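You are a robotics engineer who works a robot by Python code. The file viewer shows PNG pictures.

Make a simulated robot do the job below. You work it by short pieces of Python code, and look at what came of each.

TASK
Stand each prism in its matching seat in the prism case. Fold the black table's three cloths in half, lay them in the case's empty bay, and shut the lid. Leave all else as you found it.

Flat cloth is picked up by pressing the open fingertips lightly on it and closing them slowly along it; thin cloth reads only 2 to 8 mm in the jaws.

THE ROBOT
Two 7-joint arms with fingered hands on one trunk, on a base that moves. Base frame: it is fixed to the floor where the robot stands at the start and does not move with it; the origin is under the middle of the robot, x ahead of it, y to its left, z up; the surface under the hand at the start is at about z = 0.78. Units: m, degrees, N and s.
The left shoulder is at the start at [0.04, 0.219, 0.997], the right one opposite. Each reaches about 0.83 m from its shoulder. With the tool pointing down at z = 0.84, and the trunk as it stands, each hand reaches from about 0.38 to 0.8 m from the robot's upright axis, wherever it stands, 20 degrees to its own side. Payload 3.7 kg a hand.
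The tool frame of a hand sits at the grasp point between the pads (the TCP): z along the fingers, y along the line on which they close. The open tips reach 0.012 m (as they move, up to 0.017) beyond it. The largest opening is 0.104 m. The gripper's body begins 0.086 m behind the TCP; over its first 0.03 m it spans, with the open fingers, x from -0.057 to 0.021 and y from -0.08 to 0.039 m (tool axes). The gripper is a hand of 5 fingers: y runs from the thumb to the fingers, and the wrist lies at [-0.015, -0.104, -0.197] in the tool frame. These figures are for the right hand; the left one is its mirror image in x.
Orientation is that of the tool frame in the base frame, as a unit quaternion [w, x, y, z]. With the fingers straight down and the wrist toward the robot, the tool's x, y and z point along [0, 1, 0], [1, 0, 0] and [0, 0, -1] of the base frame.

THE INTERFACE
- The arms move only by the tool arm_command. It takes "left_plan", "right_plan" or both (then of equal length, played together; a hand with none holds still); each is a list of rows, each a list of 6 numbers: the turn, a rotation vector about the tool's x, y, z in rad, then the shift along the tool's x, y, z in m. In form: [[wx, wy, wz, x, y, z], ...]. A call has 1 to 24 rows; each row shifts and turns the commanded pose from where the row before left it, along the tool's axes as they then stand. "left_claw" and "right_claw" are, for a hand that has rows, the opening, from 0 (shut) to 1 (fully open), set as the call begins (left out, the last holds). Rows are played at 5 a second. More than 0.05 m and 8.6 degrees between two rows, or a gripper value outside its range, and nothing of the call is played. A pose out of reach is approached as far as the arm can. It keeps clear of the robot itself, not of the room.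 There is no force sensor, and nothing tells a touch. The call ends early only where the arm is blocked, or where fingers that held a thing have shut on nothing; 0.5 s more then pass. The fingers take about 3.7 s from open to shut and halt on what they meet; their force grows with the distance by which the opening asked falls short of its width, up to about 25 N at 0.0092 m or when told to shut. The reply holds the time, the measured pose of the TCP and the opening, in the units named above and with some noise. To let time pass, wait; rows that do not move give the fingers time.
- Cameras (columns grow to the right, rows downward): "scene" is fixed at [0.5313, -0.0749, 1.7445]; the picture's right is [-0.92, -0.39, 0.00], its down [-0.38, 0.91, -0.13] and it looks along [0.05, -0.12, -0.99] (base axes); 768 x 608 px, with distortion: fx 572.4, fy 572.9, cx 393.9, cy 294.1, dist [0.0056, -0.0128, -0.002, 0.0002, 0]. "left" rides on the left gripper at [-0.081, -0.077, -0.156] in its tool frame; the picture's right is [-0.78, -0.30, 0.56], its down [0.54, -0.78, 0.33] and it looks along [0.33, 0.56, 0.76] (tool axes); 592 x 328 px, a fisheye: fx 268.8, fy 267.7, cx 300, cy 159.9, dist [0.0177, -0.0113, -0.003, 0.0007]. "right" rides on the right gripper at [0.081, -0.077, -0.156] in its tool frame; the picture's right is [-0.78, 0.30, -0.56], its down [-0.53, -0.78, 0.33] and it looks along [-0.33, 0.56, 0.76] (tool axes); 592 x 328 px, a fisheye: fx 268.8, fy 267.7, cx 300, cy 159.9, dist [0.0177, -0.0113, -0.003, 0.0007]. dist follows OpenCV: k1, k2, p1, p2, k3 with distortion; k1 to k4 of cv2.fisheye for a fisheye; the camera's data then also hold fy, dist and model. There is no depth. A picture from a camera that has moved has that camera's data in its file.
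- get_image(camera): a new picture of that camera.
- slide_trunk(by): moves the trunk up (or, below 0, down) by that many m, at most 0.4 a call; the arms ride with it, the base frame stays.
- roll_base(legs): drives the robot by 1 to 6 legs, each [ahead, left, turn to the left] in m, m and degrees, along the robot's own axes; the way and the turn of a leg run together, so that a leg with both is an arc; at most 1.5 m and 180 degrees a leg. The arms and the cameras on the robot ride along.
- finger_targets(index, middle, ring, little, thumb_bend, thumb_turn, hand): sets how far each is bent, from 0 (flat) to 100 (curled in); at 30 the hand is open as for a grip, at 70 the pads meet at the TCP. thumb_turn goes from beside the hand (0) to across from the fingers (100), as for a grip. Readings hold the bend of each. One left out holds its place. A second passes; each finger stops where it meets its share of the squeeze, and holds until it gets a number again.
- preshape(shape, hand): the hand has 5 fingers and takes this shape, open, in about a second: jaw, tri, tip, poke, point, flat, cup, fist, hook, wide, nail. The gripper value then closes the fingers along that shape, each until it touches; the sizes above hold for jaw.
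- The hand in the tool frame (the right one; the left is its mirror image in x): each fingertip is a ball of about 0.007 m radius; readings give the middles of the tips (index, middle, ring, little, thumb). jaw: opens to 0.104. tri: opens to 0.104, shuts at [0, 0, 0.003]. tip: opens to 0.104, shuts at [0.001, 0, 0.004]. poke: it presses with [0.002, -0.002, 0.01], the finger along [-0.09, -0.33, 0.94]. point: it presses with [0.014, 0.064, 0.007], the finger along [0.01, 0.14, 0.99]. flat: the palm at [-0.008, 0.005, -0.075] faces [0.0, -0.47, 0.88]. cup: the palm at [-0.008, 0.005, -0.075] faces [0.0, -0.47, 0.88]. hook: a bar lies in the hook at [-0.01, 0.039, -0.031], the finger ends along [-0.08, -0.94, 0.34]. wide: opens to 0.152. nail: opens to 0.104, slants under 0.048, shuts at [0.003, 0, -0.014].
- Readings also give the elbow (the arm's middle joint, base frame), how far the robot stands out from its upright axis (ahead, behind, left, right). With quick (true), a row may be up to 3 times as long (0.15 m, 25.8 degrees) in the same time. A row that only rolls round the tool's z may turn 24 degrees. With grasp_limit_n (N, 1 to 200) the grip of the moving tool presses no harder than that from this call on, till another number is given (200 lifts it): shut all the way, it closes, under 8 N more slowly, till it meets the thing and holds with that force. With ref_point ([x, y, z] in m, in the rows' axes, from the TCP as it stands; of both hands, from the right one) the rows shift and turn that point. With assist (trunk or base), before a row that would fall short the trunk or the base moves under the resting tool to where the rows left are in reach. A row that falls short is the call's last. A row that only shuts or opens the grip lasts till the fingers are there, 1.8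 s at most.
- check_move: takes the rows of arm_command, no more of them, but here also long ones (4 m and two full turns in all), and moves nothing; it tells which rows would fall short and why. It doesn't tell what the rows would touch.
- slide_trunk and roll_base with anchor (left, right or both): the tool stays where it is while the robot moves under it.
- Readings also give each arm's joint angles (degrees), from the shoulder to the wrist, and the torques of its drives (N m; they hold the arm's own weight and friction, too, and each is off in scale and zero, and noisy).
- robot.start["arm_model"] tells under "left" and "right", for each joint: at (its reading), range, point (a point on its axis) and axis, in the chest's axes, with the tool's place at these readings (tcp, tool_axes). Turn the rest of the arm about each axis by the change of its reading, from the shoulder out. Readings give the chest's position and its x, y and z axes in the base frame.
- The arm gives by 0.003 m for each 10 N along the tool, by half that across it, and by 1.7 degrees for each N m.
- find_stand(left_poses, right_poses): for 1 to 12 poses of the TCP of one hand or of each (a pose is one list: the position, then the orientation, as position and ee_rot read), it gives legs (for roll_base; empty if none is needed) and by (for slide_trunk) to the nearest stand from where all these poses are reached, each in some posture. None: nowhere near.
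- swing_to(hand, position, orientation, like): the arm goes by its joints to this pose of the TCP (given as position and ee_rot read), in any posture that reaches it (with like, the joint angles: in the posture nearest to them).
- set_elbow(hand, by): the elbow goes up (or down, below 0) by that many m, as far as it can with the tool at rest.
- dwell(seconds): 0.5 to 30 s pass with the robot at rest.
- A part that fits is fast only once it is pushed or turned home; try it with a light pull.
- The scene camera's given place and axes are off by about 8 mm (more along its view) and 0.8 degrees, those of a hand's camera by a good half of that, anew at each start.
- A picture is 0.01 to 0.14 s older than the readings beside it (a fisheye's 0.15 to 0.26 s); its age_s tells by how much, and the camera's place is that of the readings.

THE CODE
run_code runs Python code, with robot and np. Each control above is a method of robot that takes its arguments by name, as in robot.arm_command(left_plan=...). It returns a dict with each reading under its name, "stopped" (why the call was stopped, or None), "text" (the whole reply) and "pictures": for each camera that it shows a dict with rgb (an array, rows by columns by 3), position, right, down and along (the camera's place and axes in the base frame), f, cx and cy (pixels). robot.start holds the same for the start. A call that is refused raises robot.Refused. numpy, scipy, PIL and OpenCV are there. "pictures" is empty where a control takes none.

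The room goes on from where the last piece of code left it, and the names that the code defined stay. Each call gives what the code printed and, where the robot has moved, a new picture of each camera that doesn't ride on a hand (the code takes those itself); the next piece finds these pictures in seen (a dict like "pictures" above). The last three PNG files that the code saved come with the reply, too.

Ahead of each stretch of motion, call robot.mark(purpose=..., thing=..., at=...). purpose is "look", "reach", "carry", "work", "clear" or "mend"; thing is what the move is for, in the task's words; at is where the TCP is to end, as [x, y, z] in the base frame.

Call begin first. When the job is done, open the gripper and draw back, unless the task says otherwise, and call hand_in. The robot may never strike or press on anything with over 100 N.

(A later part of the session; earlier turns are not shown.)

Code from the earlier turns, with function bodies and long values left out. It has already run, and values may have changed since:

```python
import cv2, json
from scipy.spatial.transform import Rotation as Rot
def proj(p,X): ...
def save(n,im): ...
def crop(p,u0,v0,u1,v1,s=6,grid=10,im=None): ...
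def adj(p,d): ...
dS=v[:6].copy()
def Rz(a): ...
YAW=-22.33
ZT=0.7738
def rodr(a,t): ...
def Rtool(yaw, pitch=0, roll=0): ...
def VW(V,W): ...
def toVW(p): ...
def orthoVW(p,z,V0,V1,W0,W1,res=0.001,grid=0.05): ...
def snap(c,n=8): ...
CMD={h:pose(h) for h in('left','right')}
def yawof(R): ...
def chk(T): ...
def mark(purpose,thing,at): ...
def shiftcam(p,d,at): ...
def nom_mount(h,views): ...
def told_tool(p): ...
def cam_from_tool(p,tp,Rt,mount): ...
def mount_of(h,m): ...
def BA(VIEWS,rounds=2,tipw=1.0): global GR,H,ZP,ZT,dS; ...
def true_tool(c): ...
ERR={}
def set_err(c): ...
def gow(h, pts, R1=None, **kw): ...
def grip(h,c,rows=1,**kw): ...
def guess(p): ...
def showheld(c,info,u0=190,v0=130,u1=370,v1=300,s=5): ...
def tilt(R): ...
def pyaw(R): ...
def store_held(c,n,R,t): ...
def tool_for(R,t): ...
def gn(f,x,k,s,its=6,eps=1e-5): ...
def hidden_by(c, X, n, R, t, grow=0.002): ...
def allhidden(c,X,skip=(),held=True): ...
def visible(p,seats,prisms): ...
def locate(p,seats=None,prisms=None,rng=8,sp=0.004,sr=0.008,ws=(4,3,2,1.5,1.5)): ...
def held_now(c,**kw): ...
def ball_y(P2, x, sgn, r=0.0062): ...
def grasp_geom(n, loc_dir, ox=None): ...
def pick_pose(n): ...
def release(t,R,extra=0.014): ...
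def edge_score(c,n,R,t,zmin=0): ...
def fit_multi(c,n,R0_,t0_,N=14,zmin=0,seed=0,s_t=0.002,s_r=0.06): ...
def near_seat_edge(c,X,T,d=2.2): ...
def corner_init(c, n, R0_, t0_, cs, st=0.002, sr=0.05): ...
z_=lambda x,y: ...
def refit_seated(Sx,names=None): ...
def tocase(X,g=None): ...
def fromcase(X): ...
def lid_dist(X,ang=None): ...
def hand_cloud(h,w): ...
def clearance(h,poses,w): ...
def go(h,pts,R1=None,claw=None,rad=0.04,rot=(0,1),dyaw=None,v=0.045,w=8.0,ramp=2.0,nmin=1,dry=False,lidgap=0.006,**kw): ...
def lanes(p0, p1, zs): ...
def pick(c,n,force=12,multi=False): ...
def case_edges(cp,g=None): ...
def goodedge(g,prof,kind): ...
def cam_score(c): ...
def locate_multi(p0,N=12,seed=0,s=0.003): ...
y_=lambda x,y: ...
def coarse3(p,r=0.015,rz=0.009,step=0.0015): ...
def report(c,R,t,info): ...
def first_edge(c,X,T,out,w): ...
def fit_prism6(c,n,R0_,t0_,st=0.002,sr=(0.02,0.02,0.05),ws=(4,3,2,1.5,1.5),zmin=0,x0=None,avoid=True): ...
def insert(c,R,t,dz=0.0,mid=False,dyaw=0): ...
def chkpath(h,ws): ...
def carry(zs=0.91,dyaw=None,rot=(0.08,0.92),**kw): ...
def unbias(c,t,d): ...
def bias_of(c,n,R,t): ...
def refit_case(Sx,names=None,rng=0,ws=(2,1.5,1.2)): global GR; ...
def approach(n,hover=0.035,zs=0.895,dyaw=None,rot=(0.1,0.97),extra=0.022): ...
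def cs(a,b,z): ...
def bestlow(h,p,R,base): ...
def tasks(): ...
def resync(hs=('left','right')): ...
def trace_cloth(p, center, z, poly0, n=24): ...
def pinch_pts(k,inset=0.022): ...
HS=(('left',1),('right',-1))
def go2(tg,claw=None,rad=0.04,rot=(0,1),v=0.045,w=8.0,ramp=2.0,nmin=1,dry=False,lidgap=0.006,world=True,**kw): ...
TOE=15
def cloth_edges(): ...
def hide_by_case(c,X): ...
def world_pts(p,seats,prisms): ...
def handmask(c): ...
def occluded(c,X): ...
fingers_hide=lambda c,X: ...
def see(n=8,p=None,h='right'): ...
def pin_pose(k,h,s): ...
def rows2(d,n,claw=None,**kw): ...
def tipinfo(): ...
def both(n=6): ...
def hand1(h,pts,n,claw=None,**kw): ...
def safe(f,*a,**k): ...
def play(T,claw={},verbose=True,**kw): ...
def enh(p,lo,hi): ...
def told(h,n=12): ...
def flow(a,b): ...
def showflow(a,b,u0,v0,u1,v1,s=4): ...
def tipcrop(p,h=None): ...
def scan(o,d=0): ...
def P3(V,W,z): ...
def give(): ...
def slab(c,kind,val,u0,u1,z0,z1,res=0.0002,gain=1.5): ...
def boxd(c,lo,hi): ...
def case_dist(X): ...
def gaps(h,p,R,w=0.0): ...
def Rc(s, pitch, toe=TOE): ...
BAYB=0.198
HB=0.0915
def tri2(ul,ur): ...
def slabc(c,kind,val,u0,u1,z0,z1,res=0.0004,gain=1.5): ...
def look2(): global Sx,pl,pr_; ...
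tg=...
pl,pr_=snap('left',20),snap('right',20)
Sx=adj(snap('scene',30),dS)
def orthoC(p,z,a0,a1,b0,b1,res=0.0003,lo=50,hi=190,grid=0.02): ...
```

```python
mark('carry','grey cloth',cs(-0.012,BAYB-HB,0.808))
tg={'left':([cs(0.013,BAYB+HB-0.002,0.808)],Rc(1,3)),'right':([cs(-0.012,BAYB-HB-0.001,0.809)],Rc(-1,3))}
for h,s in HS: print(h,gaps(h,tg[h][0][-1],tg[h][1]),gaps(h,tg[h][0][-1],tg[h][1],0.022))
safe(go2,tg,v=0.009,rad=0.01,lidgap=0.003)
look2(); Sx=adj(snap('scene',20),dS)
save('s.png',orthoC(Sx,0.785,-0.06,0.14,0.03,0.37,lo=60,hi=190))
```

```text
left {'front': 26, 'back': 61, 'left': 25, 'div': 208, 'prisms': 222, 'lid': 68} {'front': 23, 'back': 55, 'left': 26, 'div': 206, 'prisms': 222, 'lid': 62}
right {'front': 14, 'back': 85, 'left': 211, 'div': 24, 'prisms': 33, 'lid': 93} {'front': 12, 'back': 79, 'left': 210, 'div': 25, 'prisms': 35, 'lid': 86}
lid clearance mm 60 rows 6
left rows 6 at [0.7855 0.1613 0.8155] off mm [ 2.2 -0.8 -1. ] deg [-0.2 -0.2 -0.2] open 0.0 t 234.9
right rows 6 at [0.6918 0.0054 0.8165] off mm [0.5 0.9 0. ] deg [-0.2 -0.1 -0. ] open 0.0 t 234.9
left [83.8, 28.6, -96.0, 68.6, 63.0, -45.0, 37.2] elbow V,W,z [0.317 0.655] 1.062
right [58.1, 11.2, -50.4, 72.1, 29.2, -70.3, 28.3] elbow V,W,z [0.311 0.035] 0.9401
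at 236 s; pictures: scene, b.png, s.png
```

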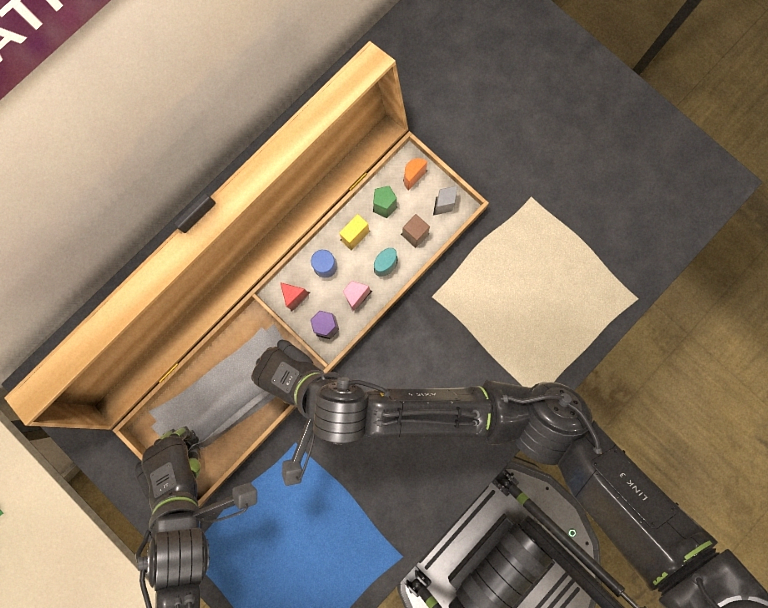

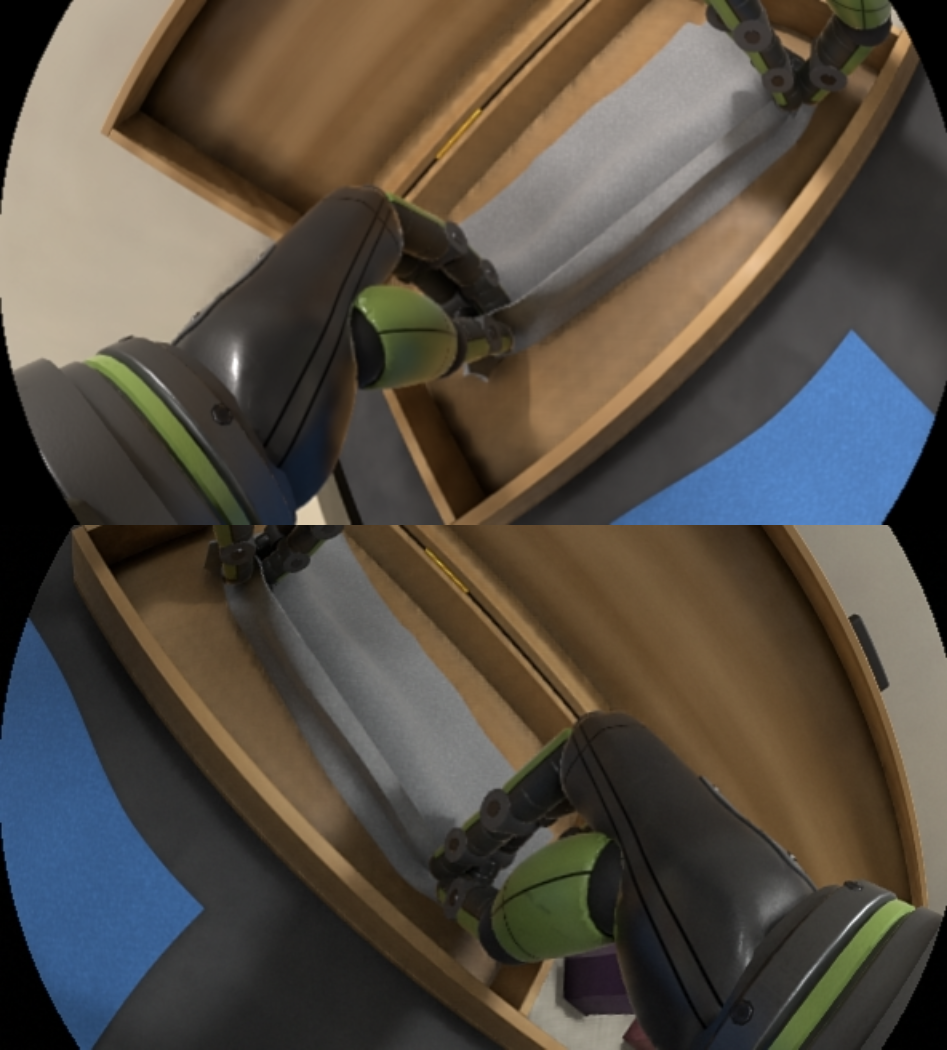

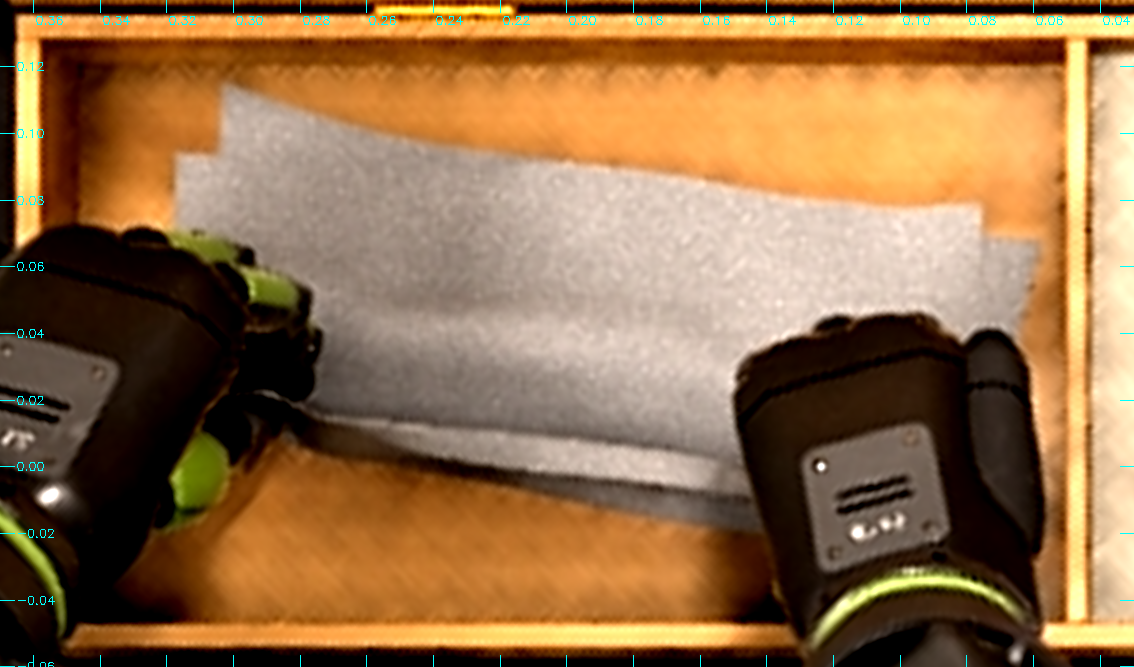

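```python
mark('clear','grey cloth',cs(-0.02,BAYB-HB+0.005,0.865))
safe(play,{h:[CMD[h]]*3 for h,s in HS},{'left':0.2,'right':0.2},grasp_limit_n=20)
tg={'left':([cs(-0.010,BAYB+HB-0.002,0.812),cs(-0.024,BAYB+HB,0.835),cs(-0.04,BAYB+HB+0.01,0.865)],Rc(1,0)),'right':([cs(-0.016,BAYB-HB,0.814),cs(-0.024,BAYB-HB+0.003,0.837),cs(-0.04,BAYB-HB+0.014,0.865)],Rc(-1,0))}
for h,s in HS: print(h,[gaps(h,p,tg[h][1],0.022)['front'] for p in tg[h][0]])
safe(go2,tg,v=0.015,rad=0.012,lidgap=0.003); tipinfo()
look2(); Sx=adj(snap('scene',20),dS)
save('s.png',orthoC(Sx,0.785,-0.06,0.14,0.03,0.37,lo=60,hi=190))
```

```text
left rows 3 at [0.7852 0.1618 0.8153] off mm [ 1.9 -0.3 -1.2] deg [-0.1 -0.2 -0. ] open 0.0206 t 237.5
right rows 3 at [0.6919 0.0053 0.8166] off mm [0.6 0.8 0.1] deg [-0.2 -0.1 -0. ] open 0.0199 t 237.5
left [14, 14, 43]
right [8, 16, 43]
lid clearance mm 64 rows 8
left rows 8 at [0.7404 0.1934 0.8727] off mm [ 1.7  0.3 -0.8] deg [-0.  -0.1  0. ] open 0.0206 t 239.6
right rows 8 at [0.6712 0.0311 0.8727] off mm [0.2 2.2 0.2] deg [-0.1  0.   0. ] open 0.0199 t 239.6
left [90.8, 37.5, -95.6, 85.3, 66.3, -55.0, 41.4] elbow V,W,z [0.294 0.697] 1.096
right [62.1, 10.2, -48.7, 78.6, 32.5, -82.4, 30.6] elbow V,W,z [0.322 0.04 ] 0.959
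left open 0.0206 [[-0.0091, 0.0178, 0.0047], [0.0086, 0.0183, 0.0042], [-0.0003, -0.0178, 0.0031]] off [ 1.7  0.3 -0.8]
right open 0.0199 [[0.0087, 0.0173, 0.0037], [-0.0081, 0.0175, 0.0037], [-0.0001, -0.0172, 0.0026]] off [0.2 2.2 0.2]
at 240 s; pictures: scene, b.png, s.png
```

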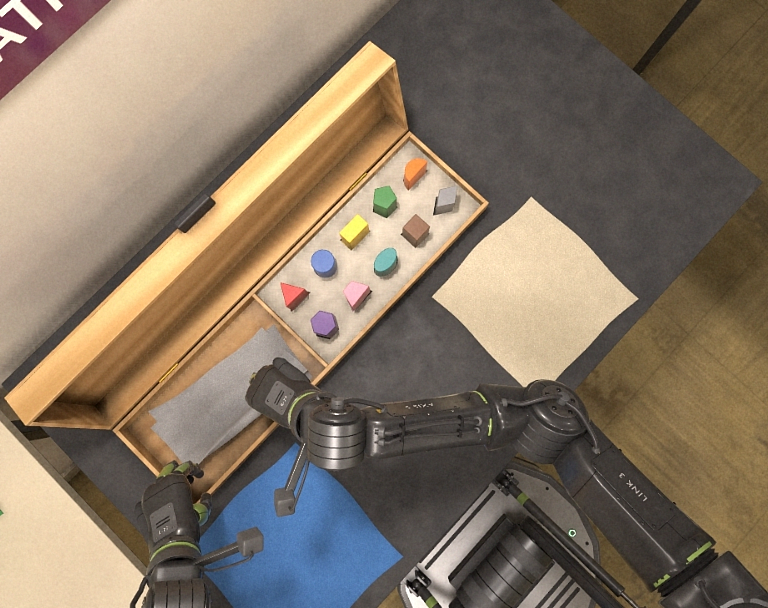

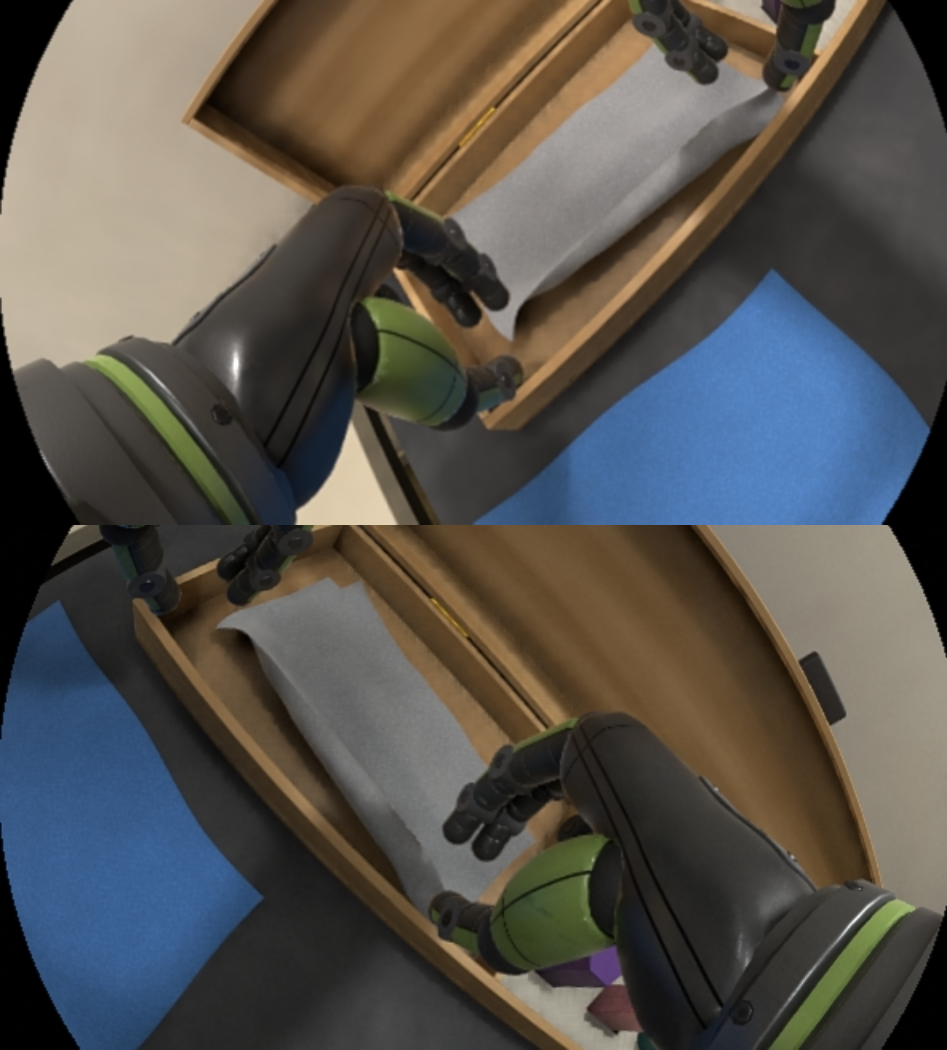

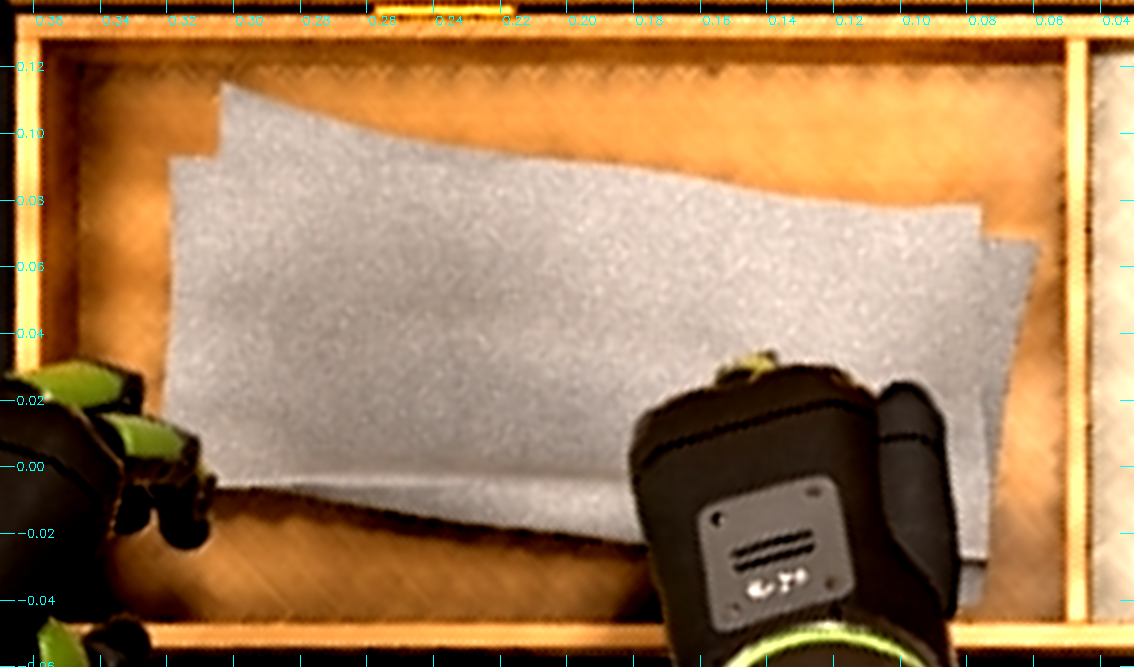

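```python
pl,pr_=snap('left',16),snap('right',16)
cl=see(p=pl,h='left'); cr=see(p=pr_,h='right')
for h,c in (('left',cl),('right',cr)):
    t=true_tool(c); print(h,np.round(tocase(t[0]),4),ERR[h][0])
save('a.png',np.vstack([orthoC(c,z,-0.06,0.06,0.03,0.37,res=0.0004,lo=40,hi=160) for z in(0.80,) for c in(Sx,cl,cr)]))
save('b.png',np.hstack([crop(pl,290,30,510,230,3.5,im=enh(pl,30,170)),crop(pr_,110,50,310,250,3.5,im=enh(pr_,20,140))]))
```

```text
left scores [0.83 0.73 0.72 0.72 0.72] (213, 215, 244, 0.16)
err mm [-1.3  0.7 -8.1] deg [-0.24  0.55 -0.03]
right scores [0.79 0.79 0.67 0.66 0.64] (256, 265, 287, 0.23)
err mm [ 0.6 -2.  -7.4] deg [-0.21  0.97 -0.57]
left [-0.0422  0.3008  0.8654] [-0.0013  0.0007 -0.0081]
right [-0.0406  0.1215  0.865 ] [ 0.0006 -0.002  -0.0074]
at 240 s; pictures: a.png, b.png
```

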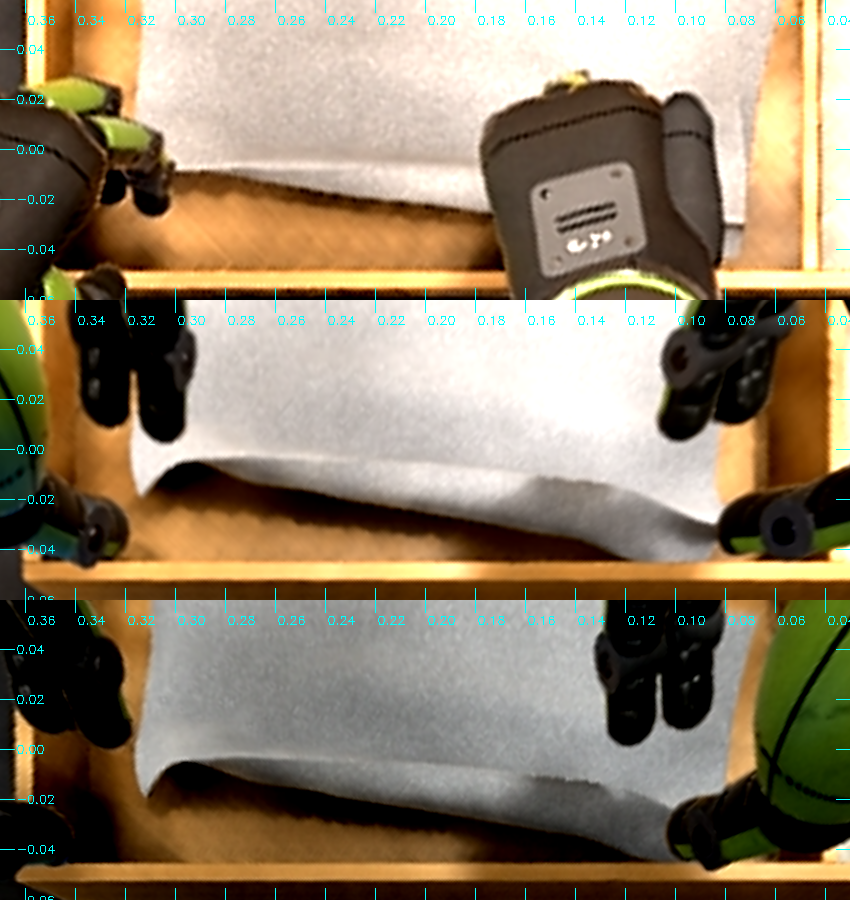

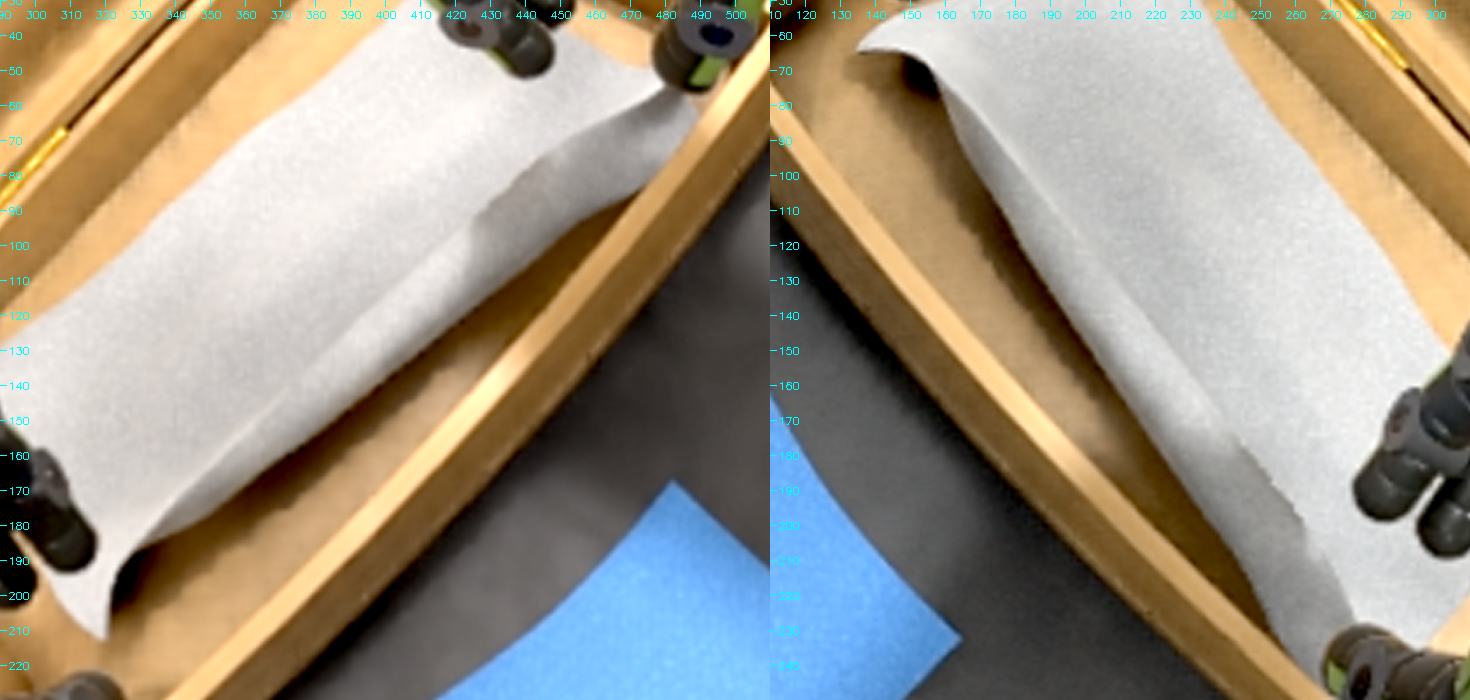

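```python
k='blue'; PP=pinch_pts(k,0.031); print(PP)
RQ={'left':Rtool(YAW-TOE,0.7),'right':Rtool(YAW+TOE,0.2)}
ERR['left']=(np.array([-0.0045,0.001,-0.008]),Rot.from_rotvec(np.radians([-0.2,0.55,-0.05])).as_matrix())
ERR['right']=(np.array([-0.001,-0.002,-0.0062]),Rot.from_rotvec(np.radians([-0.4,0.75,-0.6])).as_matrix())
mark('reach','blue cloth',P3(PP['right'][0]+0.002,PP['right'][1],0.805))
tg={h:([P3(0.53,PP[h][1]-0.03,0.868),P3(PP[h][0]+0.01,PP[h][1],0.84),P3(PP[h][0]+0.002,PP[h][1],0.812)],RQ[h]) for h,s in HS}
go2(tg,v=0.035,rad=0.04,dry=True)
safe(go2,tg,v=0.035,rad=0.04,claw=0.48); 
B0={h:told(h)[0]-CMD[h][0] for h,s in HS}; give()
look2()
cl=see(p=pl,h='left'); cr=see(p=pr_,h='right')
for h,c in (('left',cl),('right',cr)):
    t=true_tool(c); print(h,np.round(toVW(t[0]),4),t[0][2],yawof(t[1]),ERR[h][0])
Sx=adj(snap('scene',20),dS)
save('s.png',orthoC(Sx,0.785,-0.06,0.14,0.03,0.37,lo=60,hi=190))
```

```text
{'left': array([0.4364, 0.5531]), 'right': array([0.4301, 0.3593])}
lid clearance mm 128 rows 9
every row is in reach
lid clearance mm 119 rows 9
left rows 9 at [0.6223 0.3437 0.8191] off mm [ 2.1 -0.4 -0.9] deg [ 0.1 -0.1  0.3] open 0.0491 t 242.5
right rows 9 at [0.537  0.1708 0.818 ] off mm [-0.2  0.6 -0.2] deg [-0.1  0.1  0.1] open 0.0489 t 242.5
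left [85.6, 70.0, -101.0, 122.8, 50.0, -51.1, 52.0] elbow V,W,z [0.156 0.81 ] 1.0799
right [50.3, 9.0, -64.8, 109.3, 20.2, -97.4, 57.8] elbow V,W,z [0.286 0.05 ] 0.8981
left give [0. 0. 0.] cmd z 0.82 open 0.0491 [[-8.8, 31.8, 4.6], [9.1, 32.4, 3.1], [0.0, -32.8, 2.9]]
right give [0. 0. 0.] cmd z 0.8182 open 0.0489 [[8.6, 32.6, 3.9], [-8.1, 31.5, 4.5], [-0.4, -33.3, 2.4]]
left scores [0.79 0.79 0.79 0.79 0.79] (159, 163, 167, 0.3)
err mm [-0.7  1.2 -8. ] deg [-0.04  1.3   0.12]
right scores [0.71 0.71 0.71 0.68 0.57] (245, 263, 278, 0.33)
err mm [ 2.2  0.5 -7.1] deg [-0.78  1.79 -0.87]
left [0.4418 0.5548] 0.8119996749622289 -37.157369644681744 [-0.0007  0.0012 -0.008 ]
right [0.4341 0.3628] 0.8110813270186474 -7.596349003974348 [ 0.0022  0.0005 -0.0071]
at 243 s; pictures: scene, b.png, s.png
```

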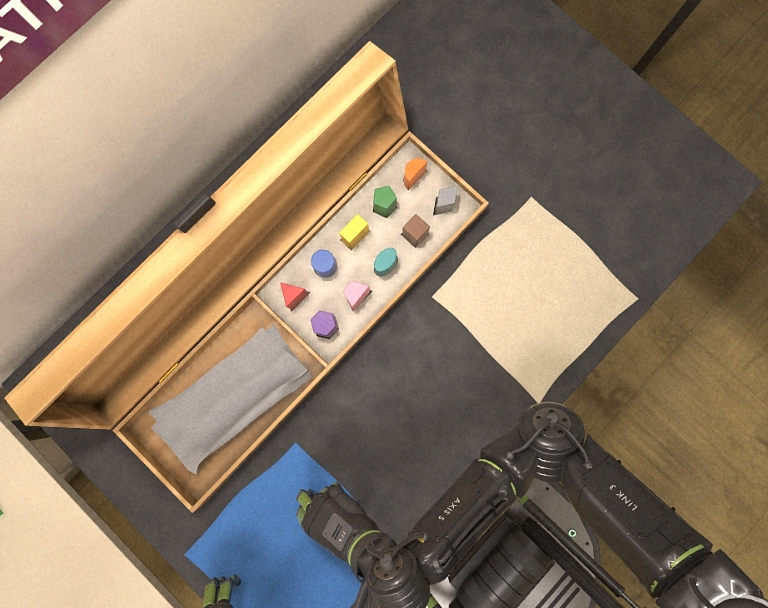

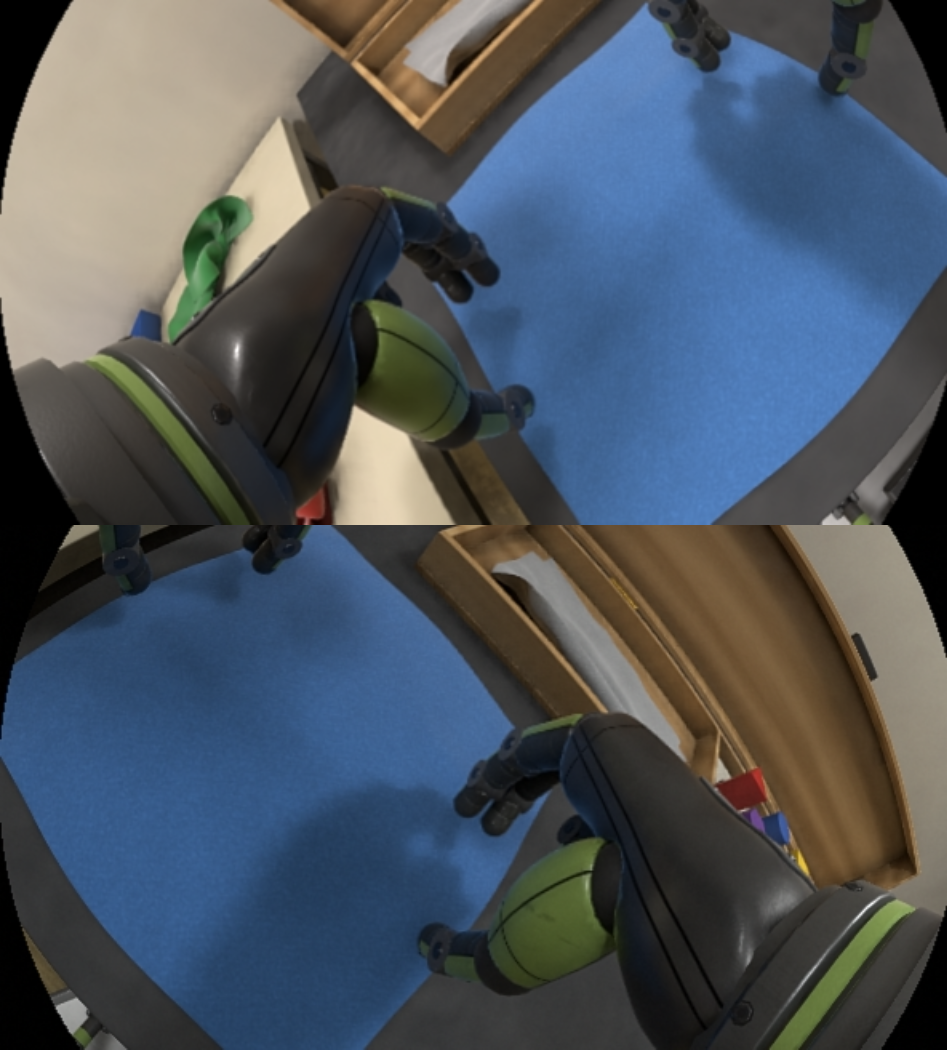

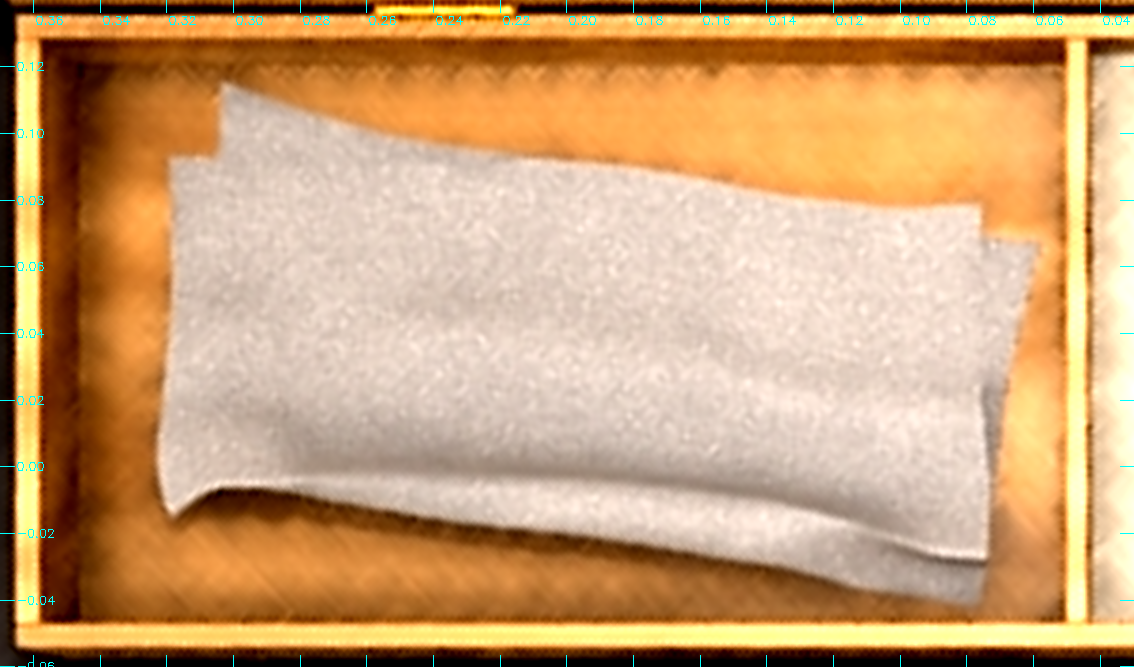

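```python
ERR['left']=(np.array([-0.0015,0.001,-0.008]),Rot.from_rotvec(np.radians([-0.1,1.15,0.05])).as_matrix())
ERR['right']=(np.array([0.001,0.0,-0.0068]),Rot.from_rotvec(np.radians([-0.6,1.3,-0.8])).as_matrix())
RQ={'left':Rtool(YAW-TOE,1.0),'right':Rtool(YAW+TOE,0.3)}
ZD={'left':0.7868,'right':0.7855}
mark('reach','blue cloth',P3(PP['right'][0]+0.002,PP['right'][1],ZD['right']))
tg={h:([P3(PP[h][0]+0.002,PP[h][1],0.80),P3(PP[h][0]+0.002,PP[h][1],ZD[h])],RQ[h]) for h,s in HS}
safe(go2,tg,v=0.008,rad=0.004,rot=(0,0.6)); give()
def sweep(D,dz={'left':0,'right':0},n=9,hold=1,hands=('left','right')):
    T={}
    for h in hands:
        p,R=CMD[h]; y=R@[0,1,0]; y[2]=0; y/=np.linalg.norm(y); u=np.r_[VW(1,0)-VW(0,0),0]
        T[h]=[(p-u*D*min(1,(i+1)/n)+[0,0,dz[h]],R) for i in range(n+hold)]
    return T
print(chk(sweep(0.025)))
```

```text
lid clearance mm 281 rows 6
left rows 6 at [0.6192 0.3441 0.7954] off mm [ 2.  -0.   0.6] deg [ 0.   0.1 -0.1] open 0.0491 t 243.9
right rows 6 at [0.5359 0.1685 0.796 ] off mm [0.7 0.3 3.7] deg [ 0.   0.4 -0.1] open 0.0496 t 243.9
left [81.6, 69.6, -101.8, 122.1, 44.2, -48.2, 54.6] elbow V,W,z [0.156 0.809] 1.0711
right [47.9, 10.3, -66.1, 108.6, 18.0, -94.0, 58.0] elbow V,W,z [0.277 0.044] 0.8879
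left give [-0.4  0.2  1.5] cmd z 0.7948 open 0.0491 [[-8.8, 31.8, 4.6], [9.1, 32.4, 3.1], [0.0, -32.8, 2.9]]
right give [ 0.7 -0.1  4.1] cmd z 0.7923 open 0.0496 [[8.6, 32.6, 3.9], [-8.1, 31.5, 4.5], [0.0, -33.5, 2.5]]
every row is in reach
at 244 s; pictures: scene
```

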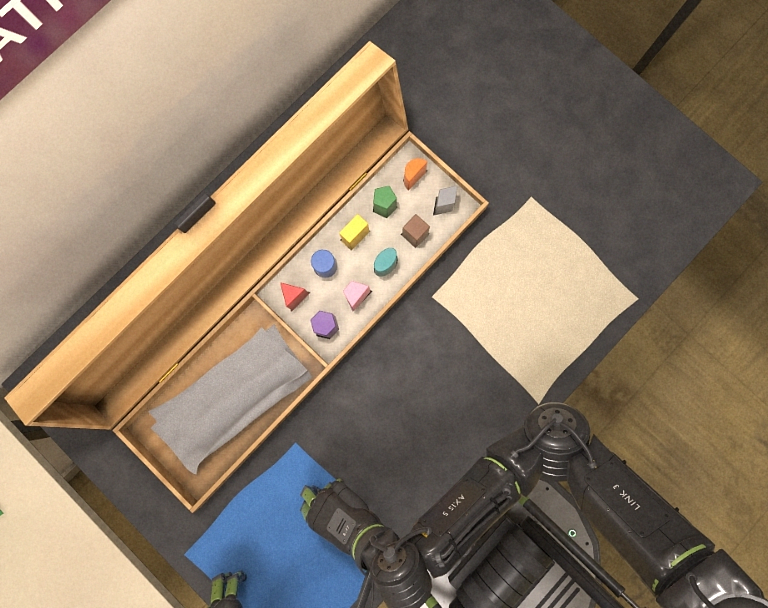

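```python
def tilt(h):
    p,R=told(h,24); return np.round(np.degrees(Rot.from_matrix(CMD[h][1].T@R).as_rotvec()),2)
for h,s in HS: print(h,'tilt about tool axes (x>0: finger side down, load on thumb)',tilt(h))
pl,pr_=snap('left',12),snap('right',12)
save('a.png',np.vstack([crop(pr_,40,0,200,60,7,im=enh(pr_,10,140)),crop(pl,400,10,560,80,7,im=enh(pl,20,190))]))
save('t.png',np.hstack([crop(pl,260,150,360,290,6,im=enh(pl,10,170)),crop(pr_,240,150,340,290,6,im=enh(pr_,10,130))]))
```

```text
left tilt about tool axes (x>0: finger side down, load on thumb) [ 0.17 -0.11  0.19]
right tilt about tool axes (x>0: finger side down, load on thumb) [ 0.46 -0.15  0.08]
at 244 s; pictures: a.png, t.png
```

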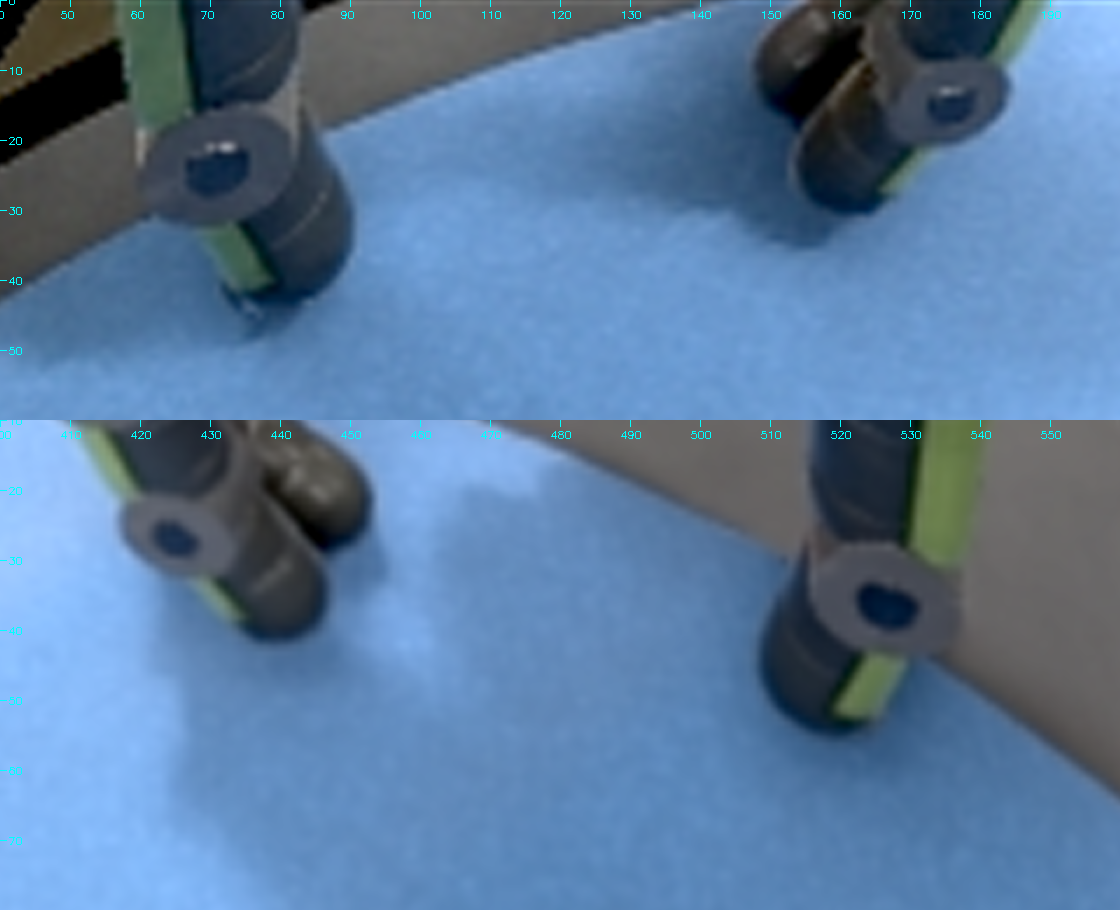

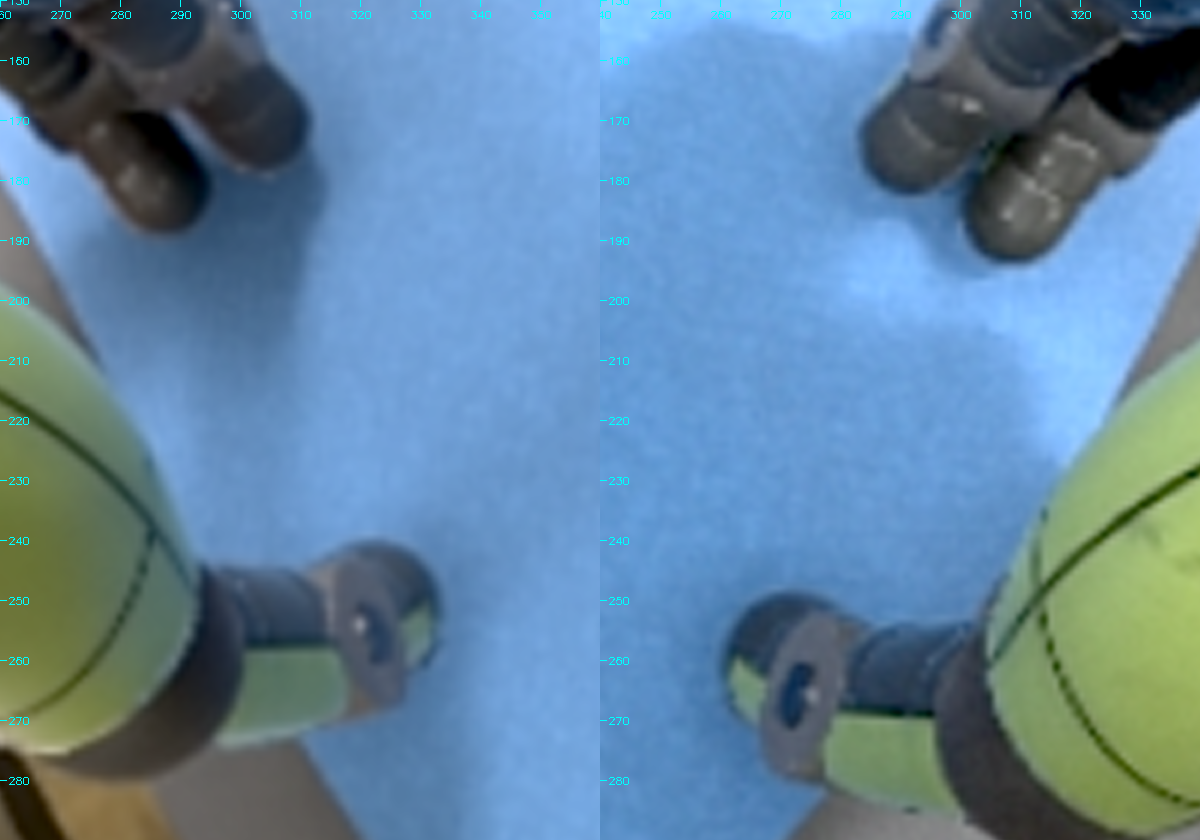

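```python
mark('work','blue cloth',P3(PP['right'][0]-0.023,PP['right'][1],0.787))
T={'left':[(CMD['left'][0]+[0,0,-0.0014],CMD['left'][1]@rodr([1,0,0],np.radians(1.0)))],'right':[(CMD['right'][0]+[0,0,0.0013],CMD['right'][1]@rodr([1,0,0],np.radians(0.6)))]}
safe(play,T); give()
tl={h:tilt(h) for h,s in HS}; print(tl)
```

```text
left rows 1 at [0.6186 0.3434 0.7946] off mm [ 1.4 -0.7  1.2] deg [-0.3  0.2 -0.3] open 0.05 t 244.6
right rows 1 at [0.5359 0.1685 0.7959] off mm [0.7 0.3 2.3] deg [-0.   0.2 -0.1] open 0.0502 t 244.6
left give [-0.9 -0.3  2.1] cmd z 0.7934 open 0.05 [[-8.8, 31.8, 4.6], [9.1, 32.4, 3.1], [0.8, -32.7, 2.7]]
right give [0.7 0.  2.7] cmd z 0.7936 open 0.0502 [[8.6, 32.6, 3.9], [-8.1, 31.5, 4.5], [0.0, -33.5, 2.5]]
{'left': array([ 0.02, -0.36,  0.24]), 'right': array([ 0.17, -0.13,  0.14])}
at 245 s; pictures: scene
```

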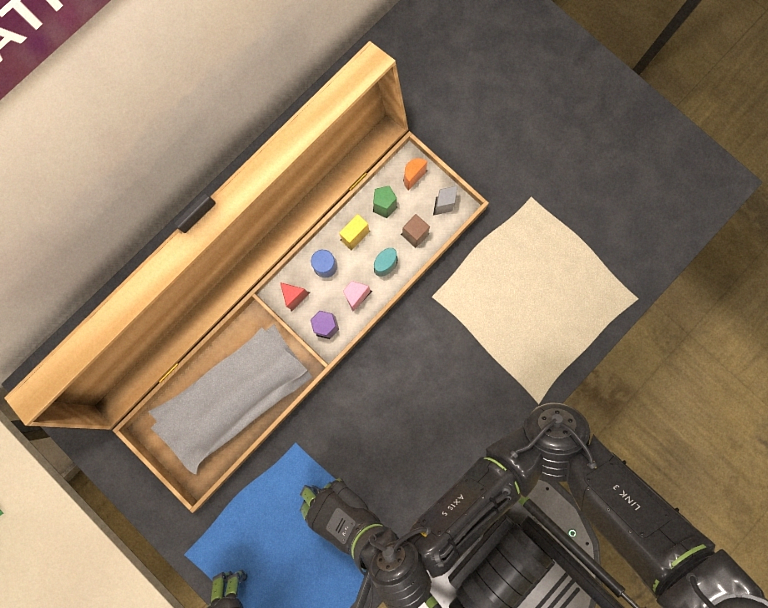

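```python
safe(play,sweep(0.025,n=9,hold=1),{'left':0,'right':0},grasp_limit_n=14); give()
look2()
save('s.png',orthoVW(Sx,ZT,0.27,0.62,0.27,0.65,res=0.0005,grid=0.02))
save('a.png',np.vstack([crop(pr_,40,0,200,70,7,im=enh(pr_,10,140)),crop(pl,400,10,560,80,7,im=enh(pl,20,190))]))
```

```text
left rows 10 at [0.5966 0.353  0.7936] off mm [ 2.6 -0.6  0.2] deg [-0.4 -0.  -0.3] open 0.0063 t 247.1
right rows 10 at [0.5134 0.1778 0.7964] off mm [1.3 0.1 2.8] deg [-0.1 -0.2 -0.1] open 0.0 t 247.1
left give [ 0.1 -0.4  1. ] cmd z 0.7934 open 0.0063 [[-7.4, 5.2, 3.2], [9.2, 2.3, 2.4], [-2.2, -8.5, -0.3]]
right give [ 1.3 -0.5  3.3] cmd z 0.7936 open 0.0 [[9.1, 2.9, 4.5], [-7.8, 7.6, 4.0], [-2.2, -9.4, 2.5]]
at 247 s; pictures: scene, b.png, s.png, a.png
```

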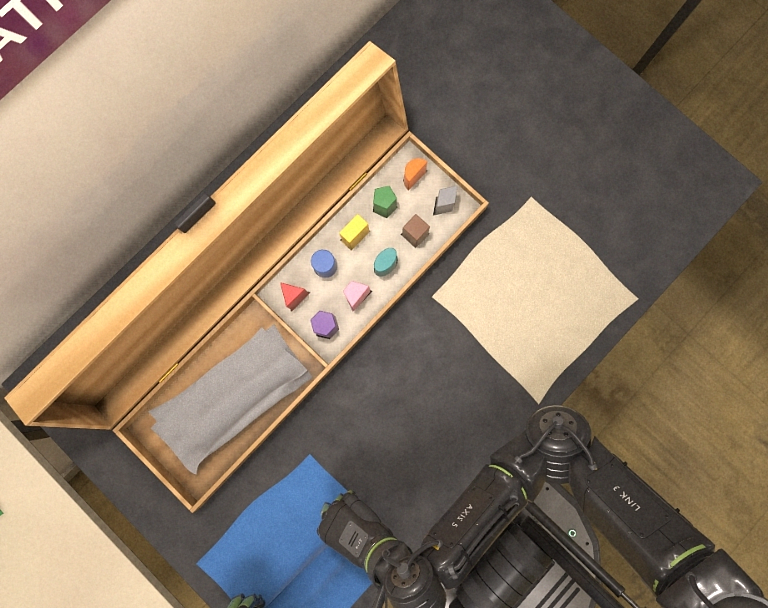

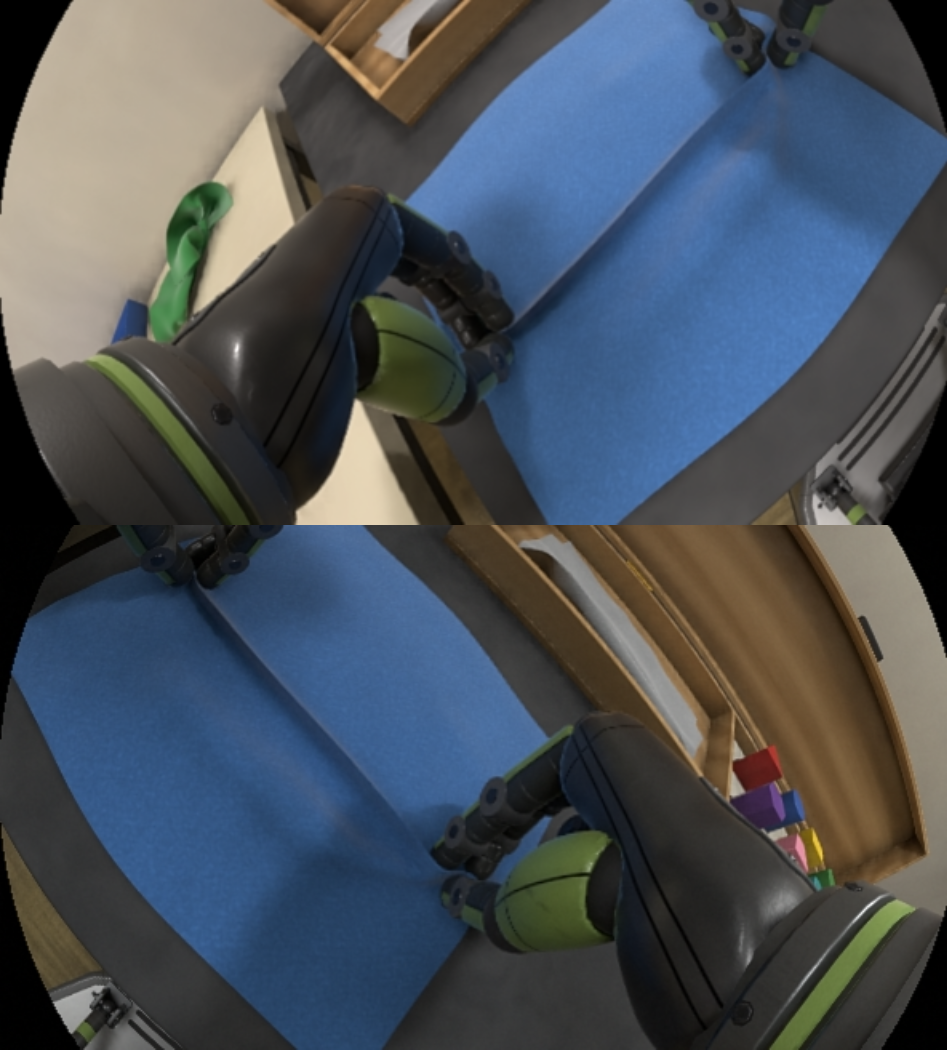

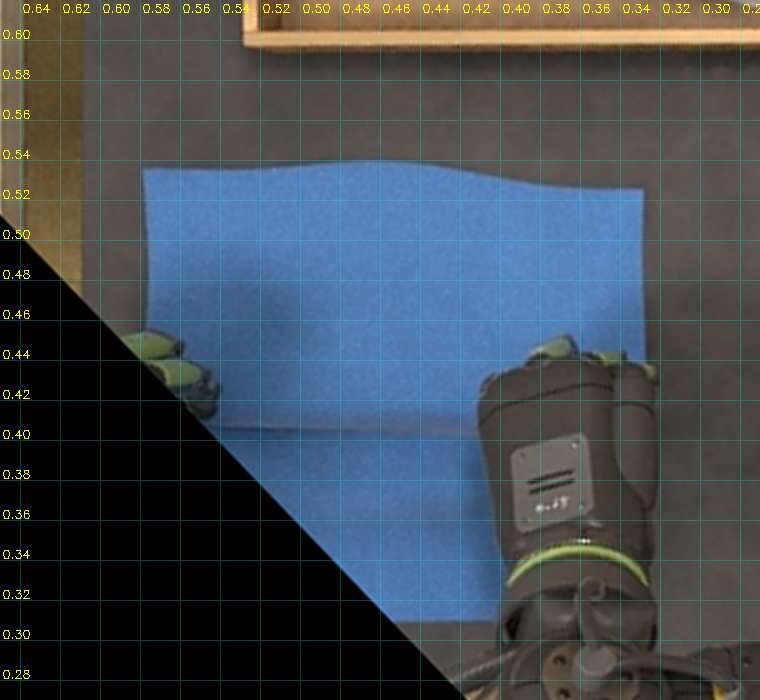

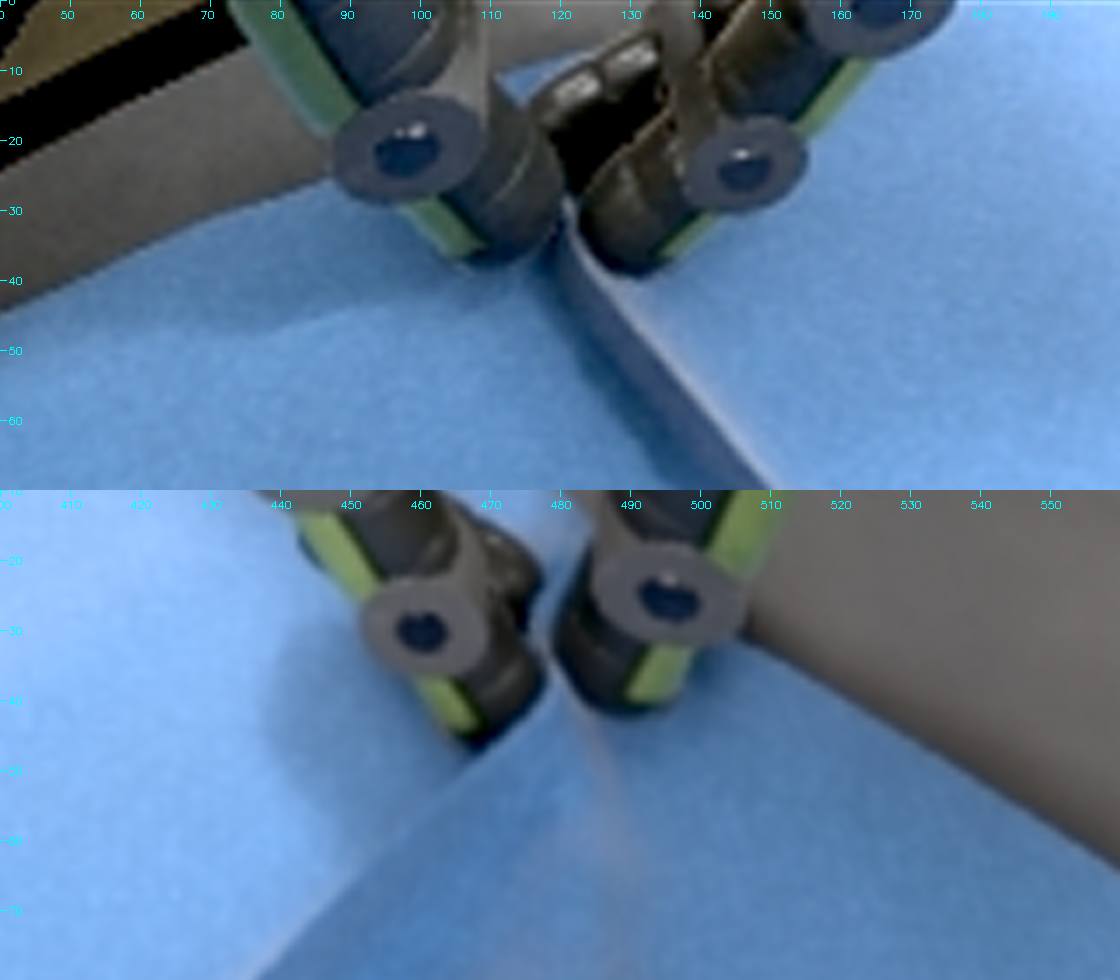

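```python
FLAT=['beige']
pl,pr_=snap('left',12),snap('right',12)
def camerr(p):
    return guess(p)
cl,cr=guess(pl),guess(pr_)
save('t.png',np.hstack([orthoVW(cl,ZT+0.002,0.27,0.58,0.30,0.62,res=0.0005,grid=0.02),orthoVW(cr,ZT+0.002,0.27,0.58,0.30,0.62,res=0.0005,grid=0.02)]))
save('a.png',np.vstack([slab(cl,'V',0.406,0.60,0.32,ZT-0.01,ZT+0.05,res=0.00025),slab(cr,'V',0.406,0.60,0.32,ZT-0.01,ZT+0.05,res=0.00025,gain=2)]))
for h,s in HS: print(h,np.round(toVW(CMD[h][0]+ERR[h][0]),4))
```

```text
left [0.4134 0.5531]
right [0.4071 0.3593]
at 247 s; pictures: t.png, a.png
```

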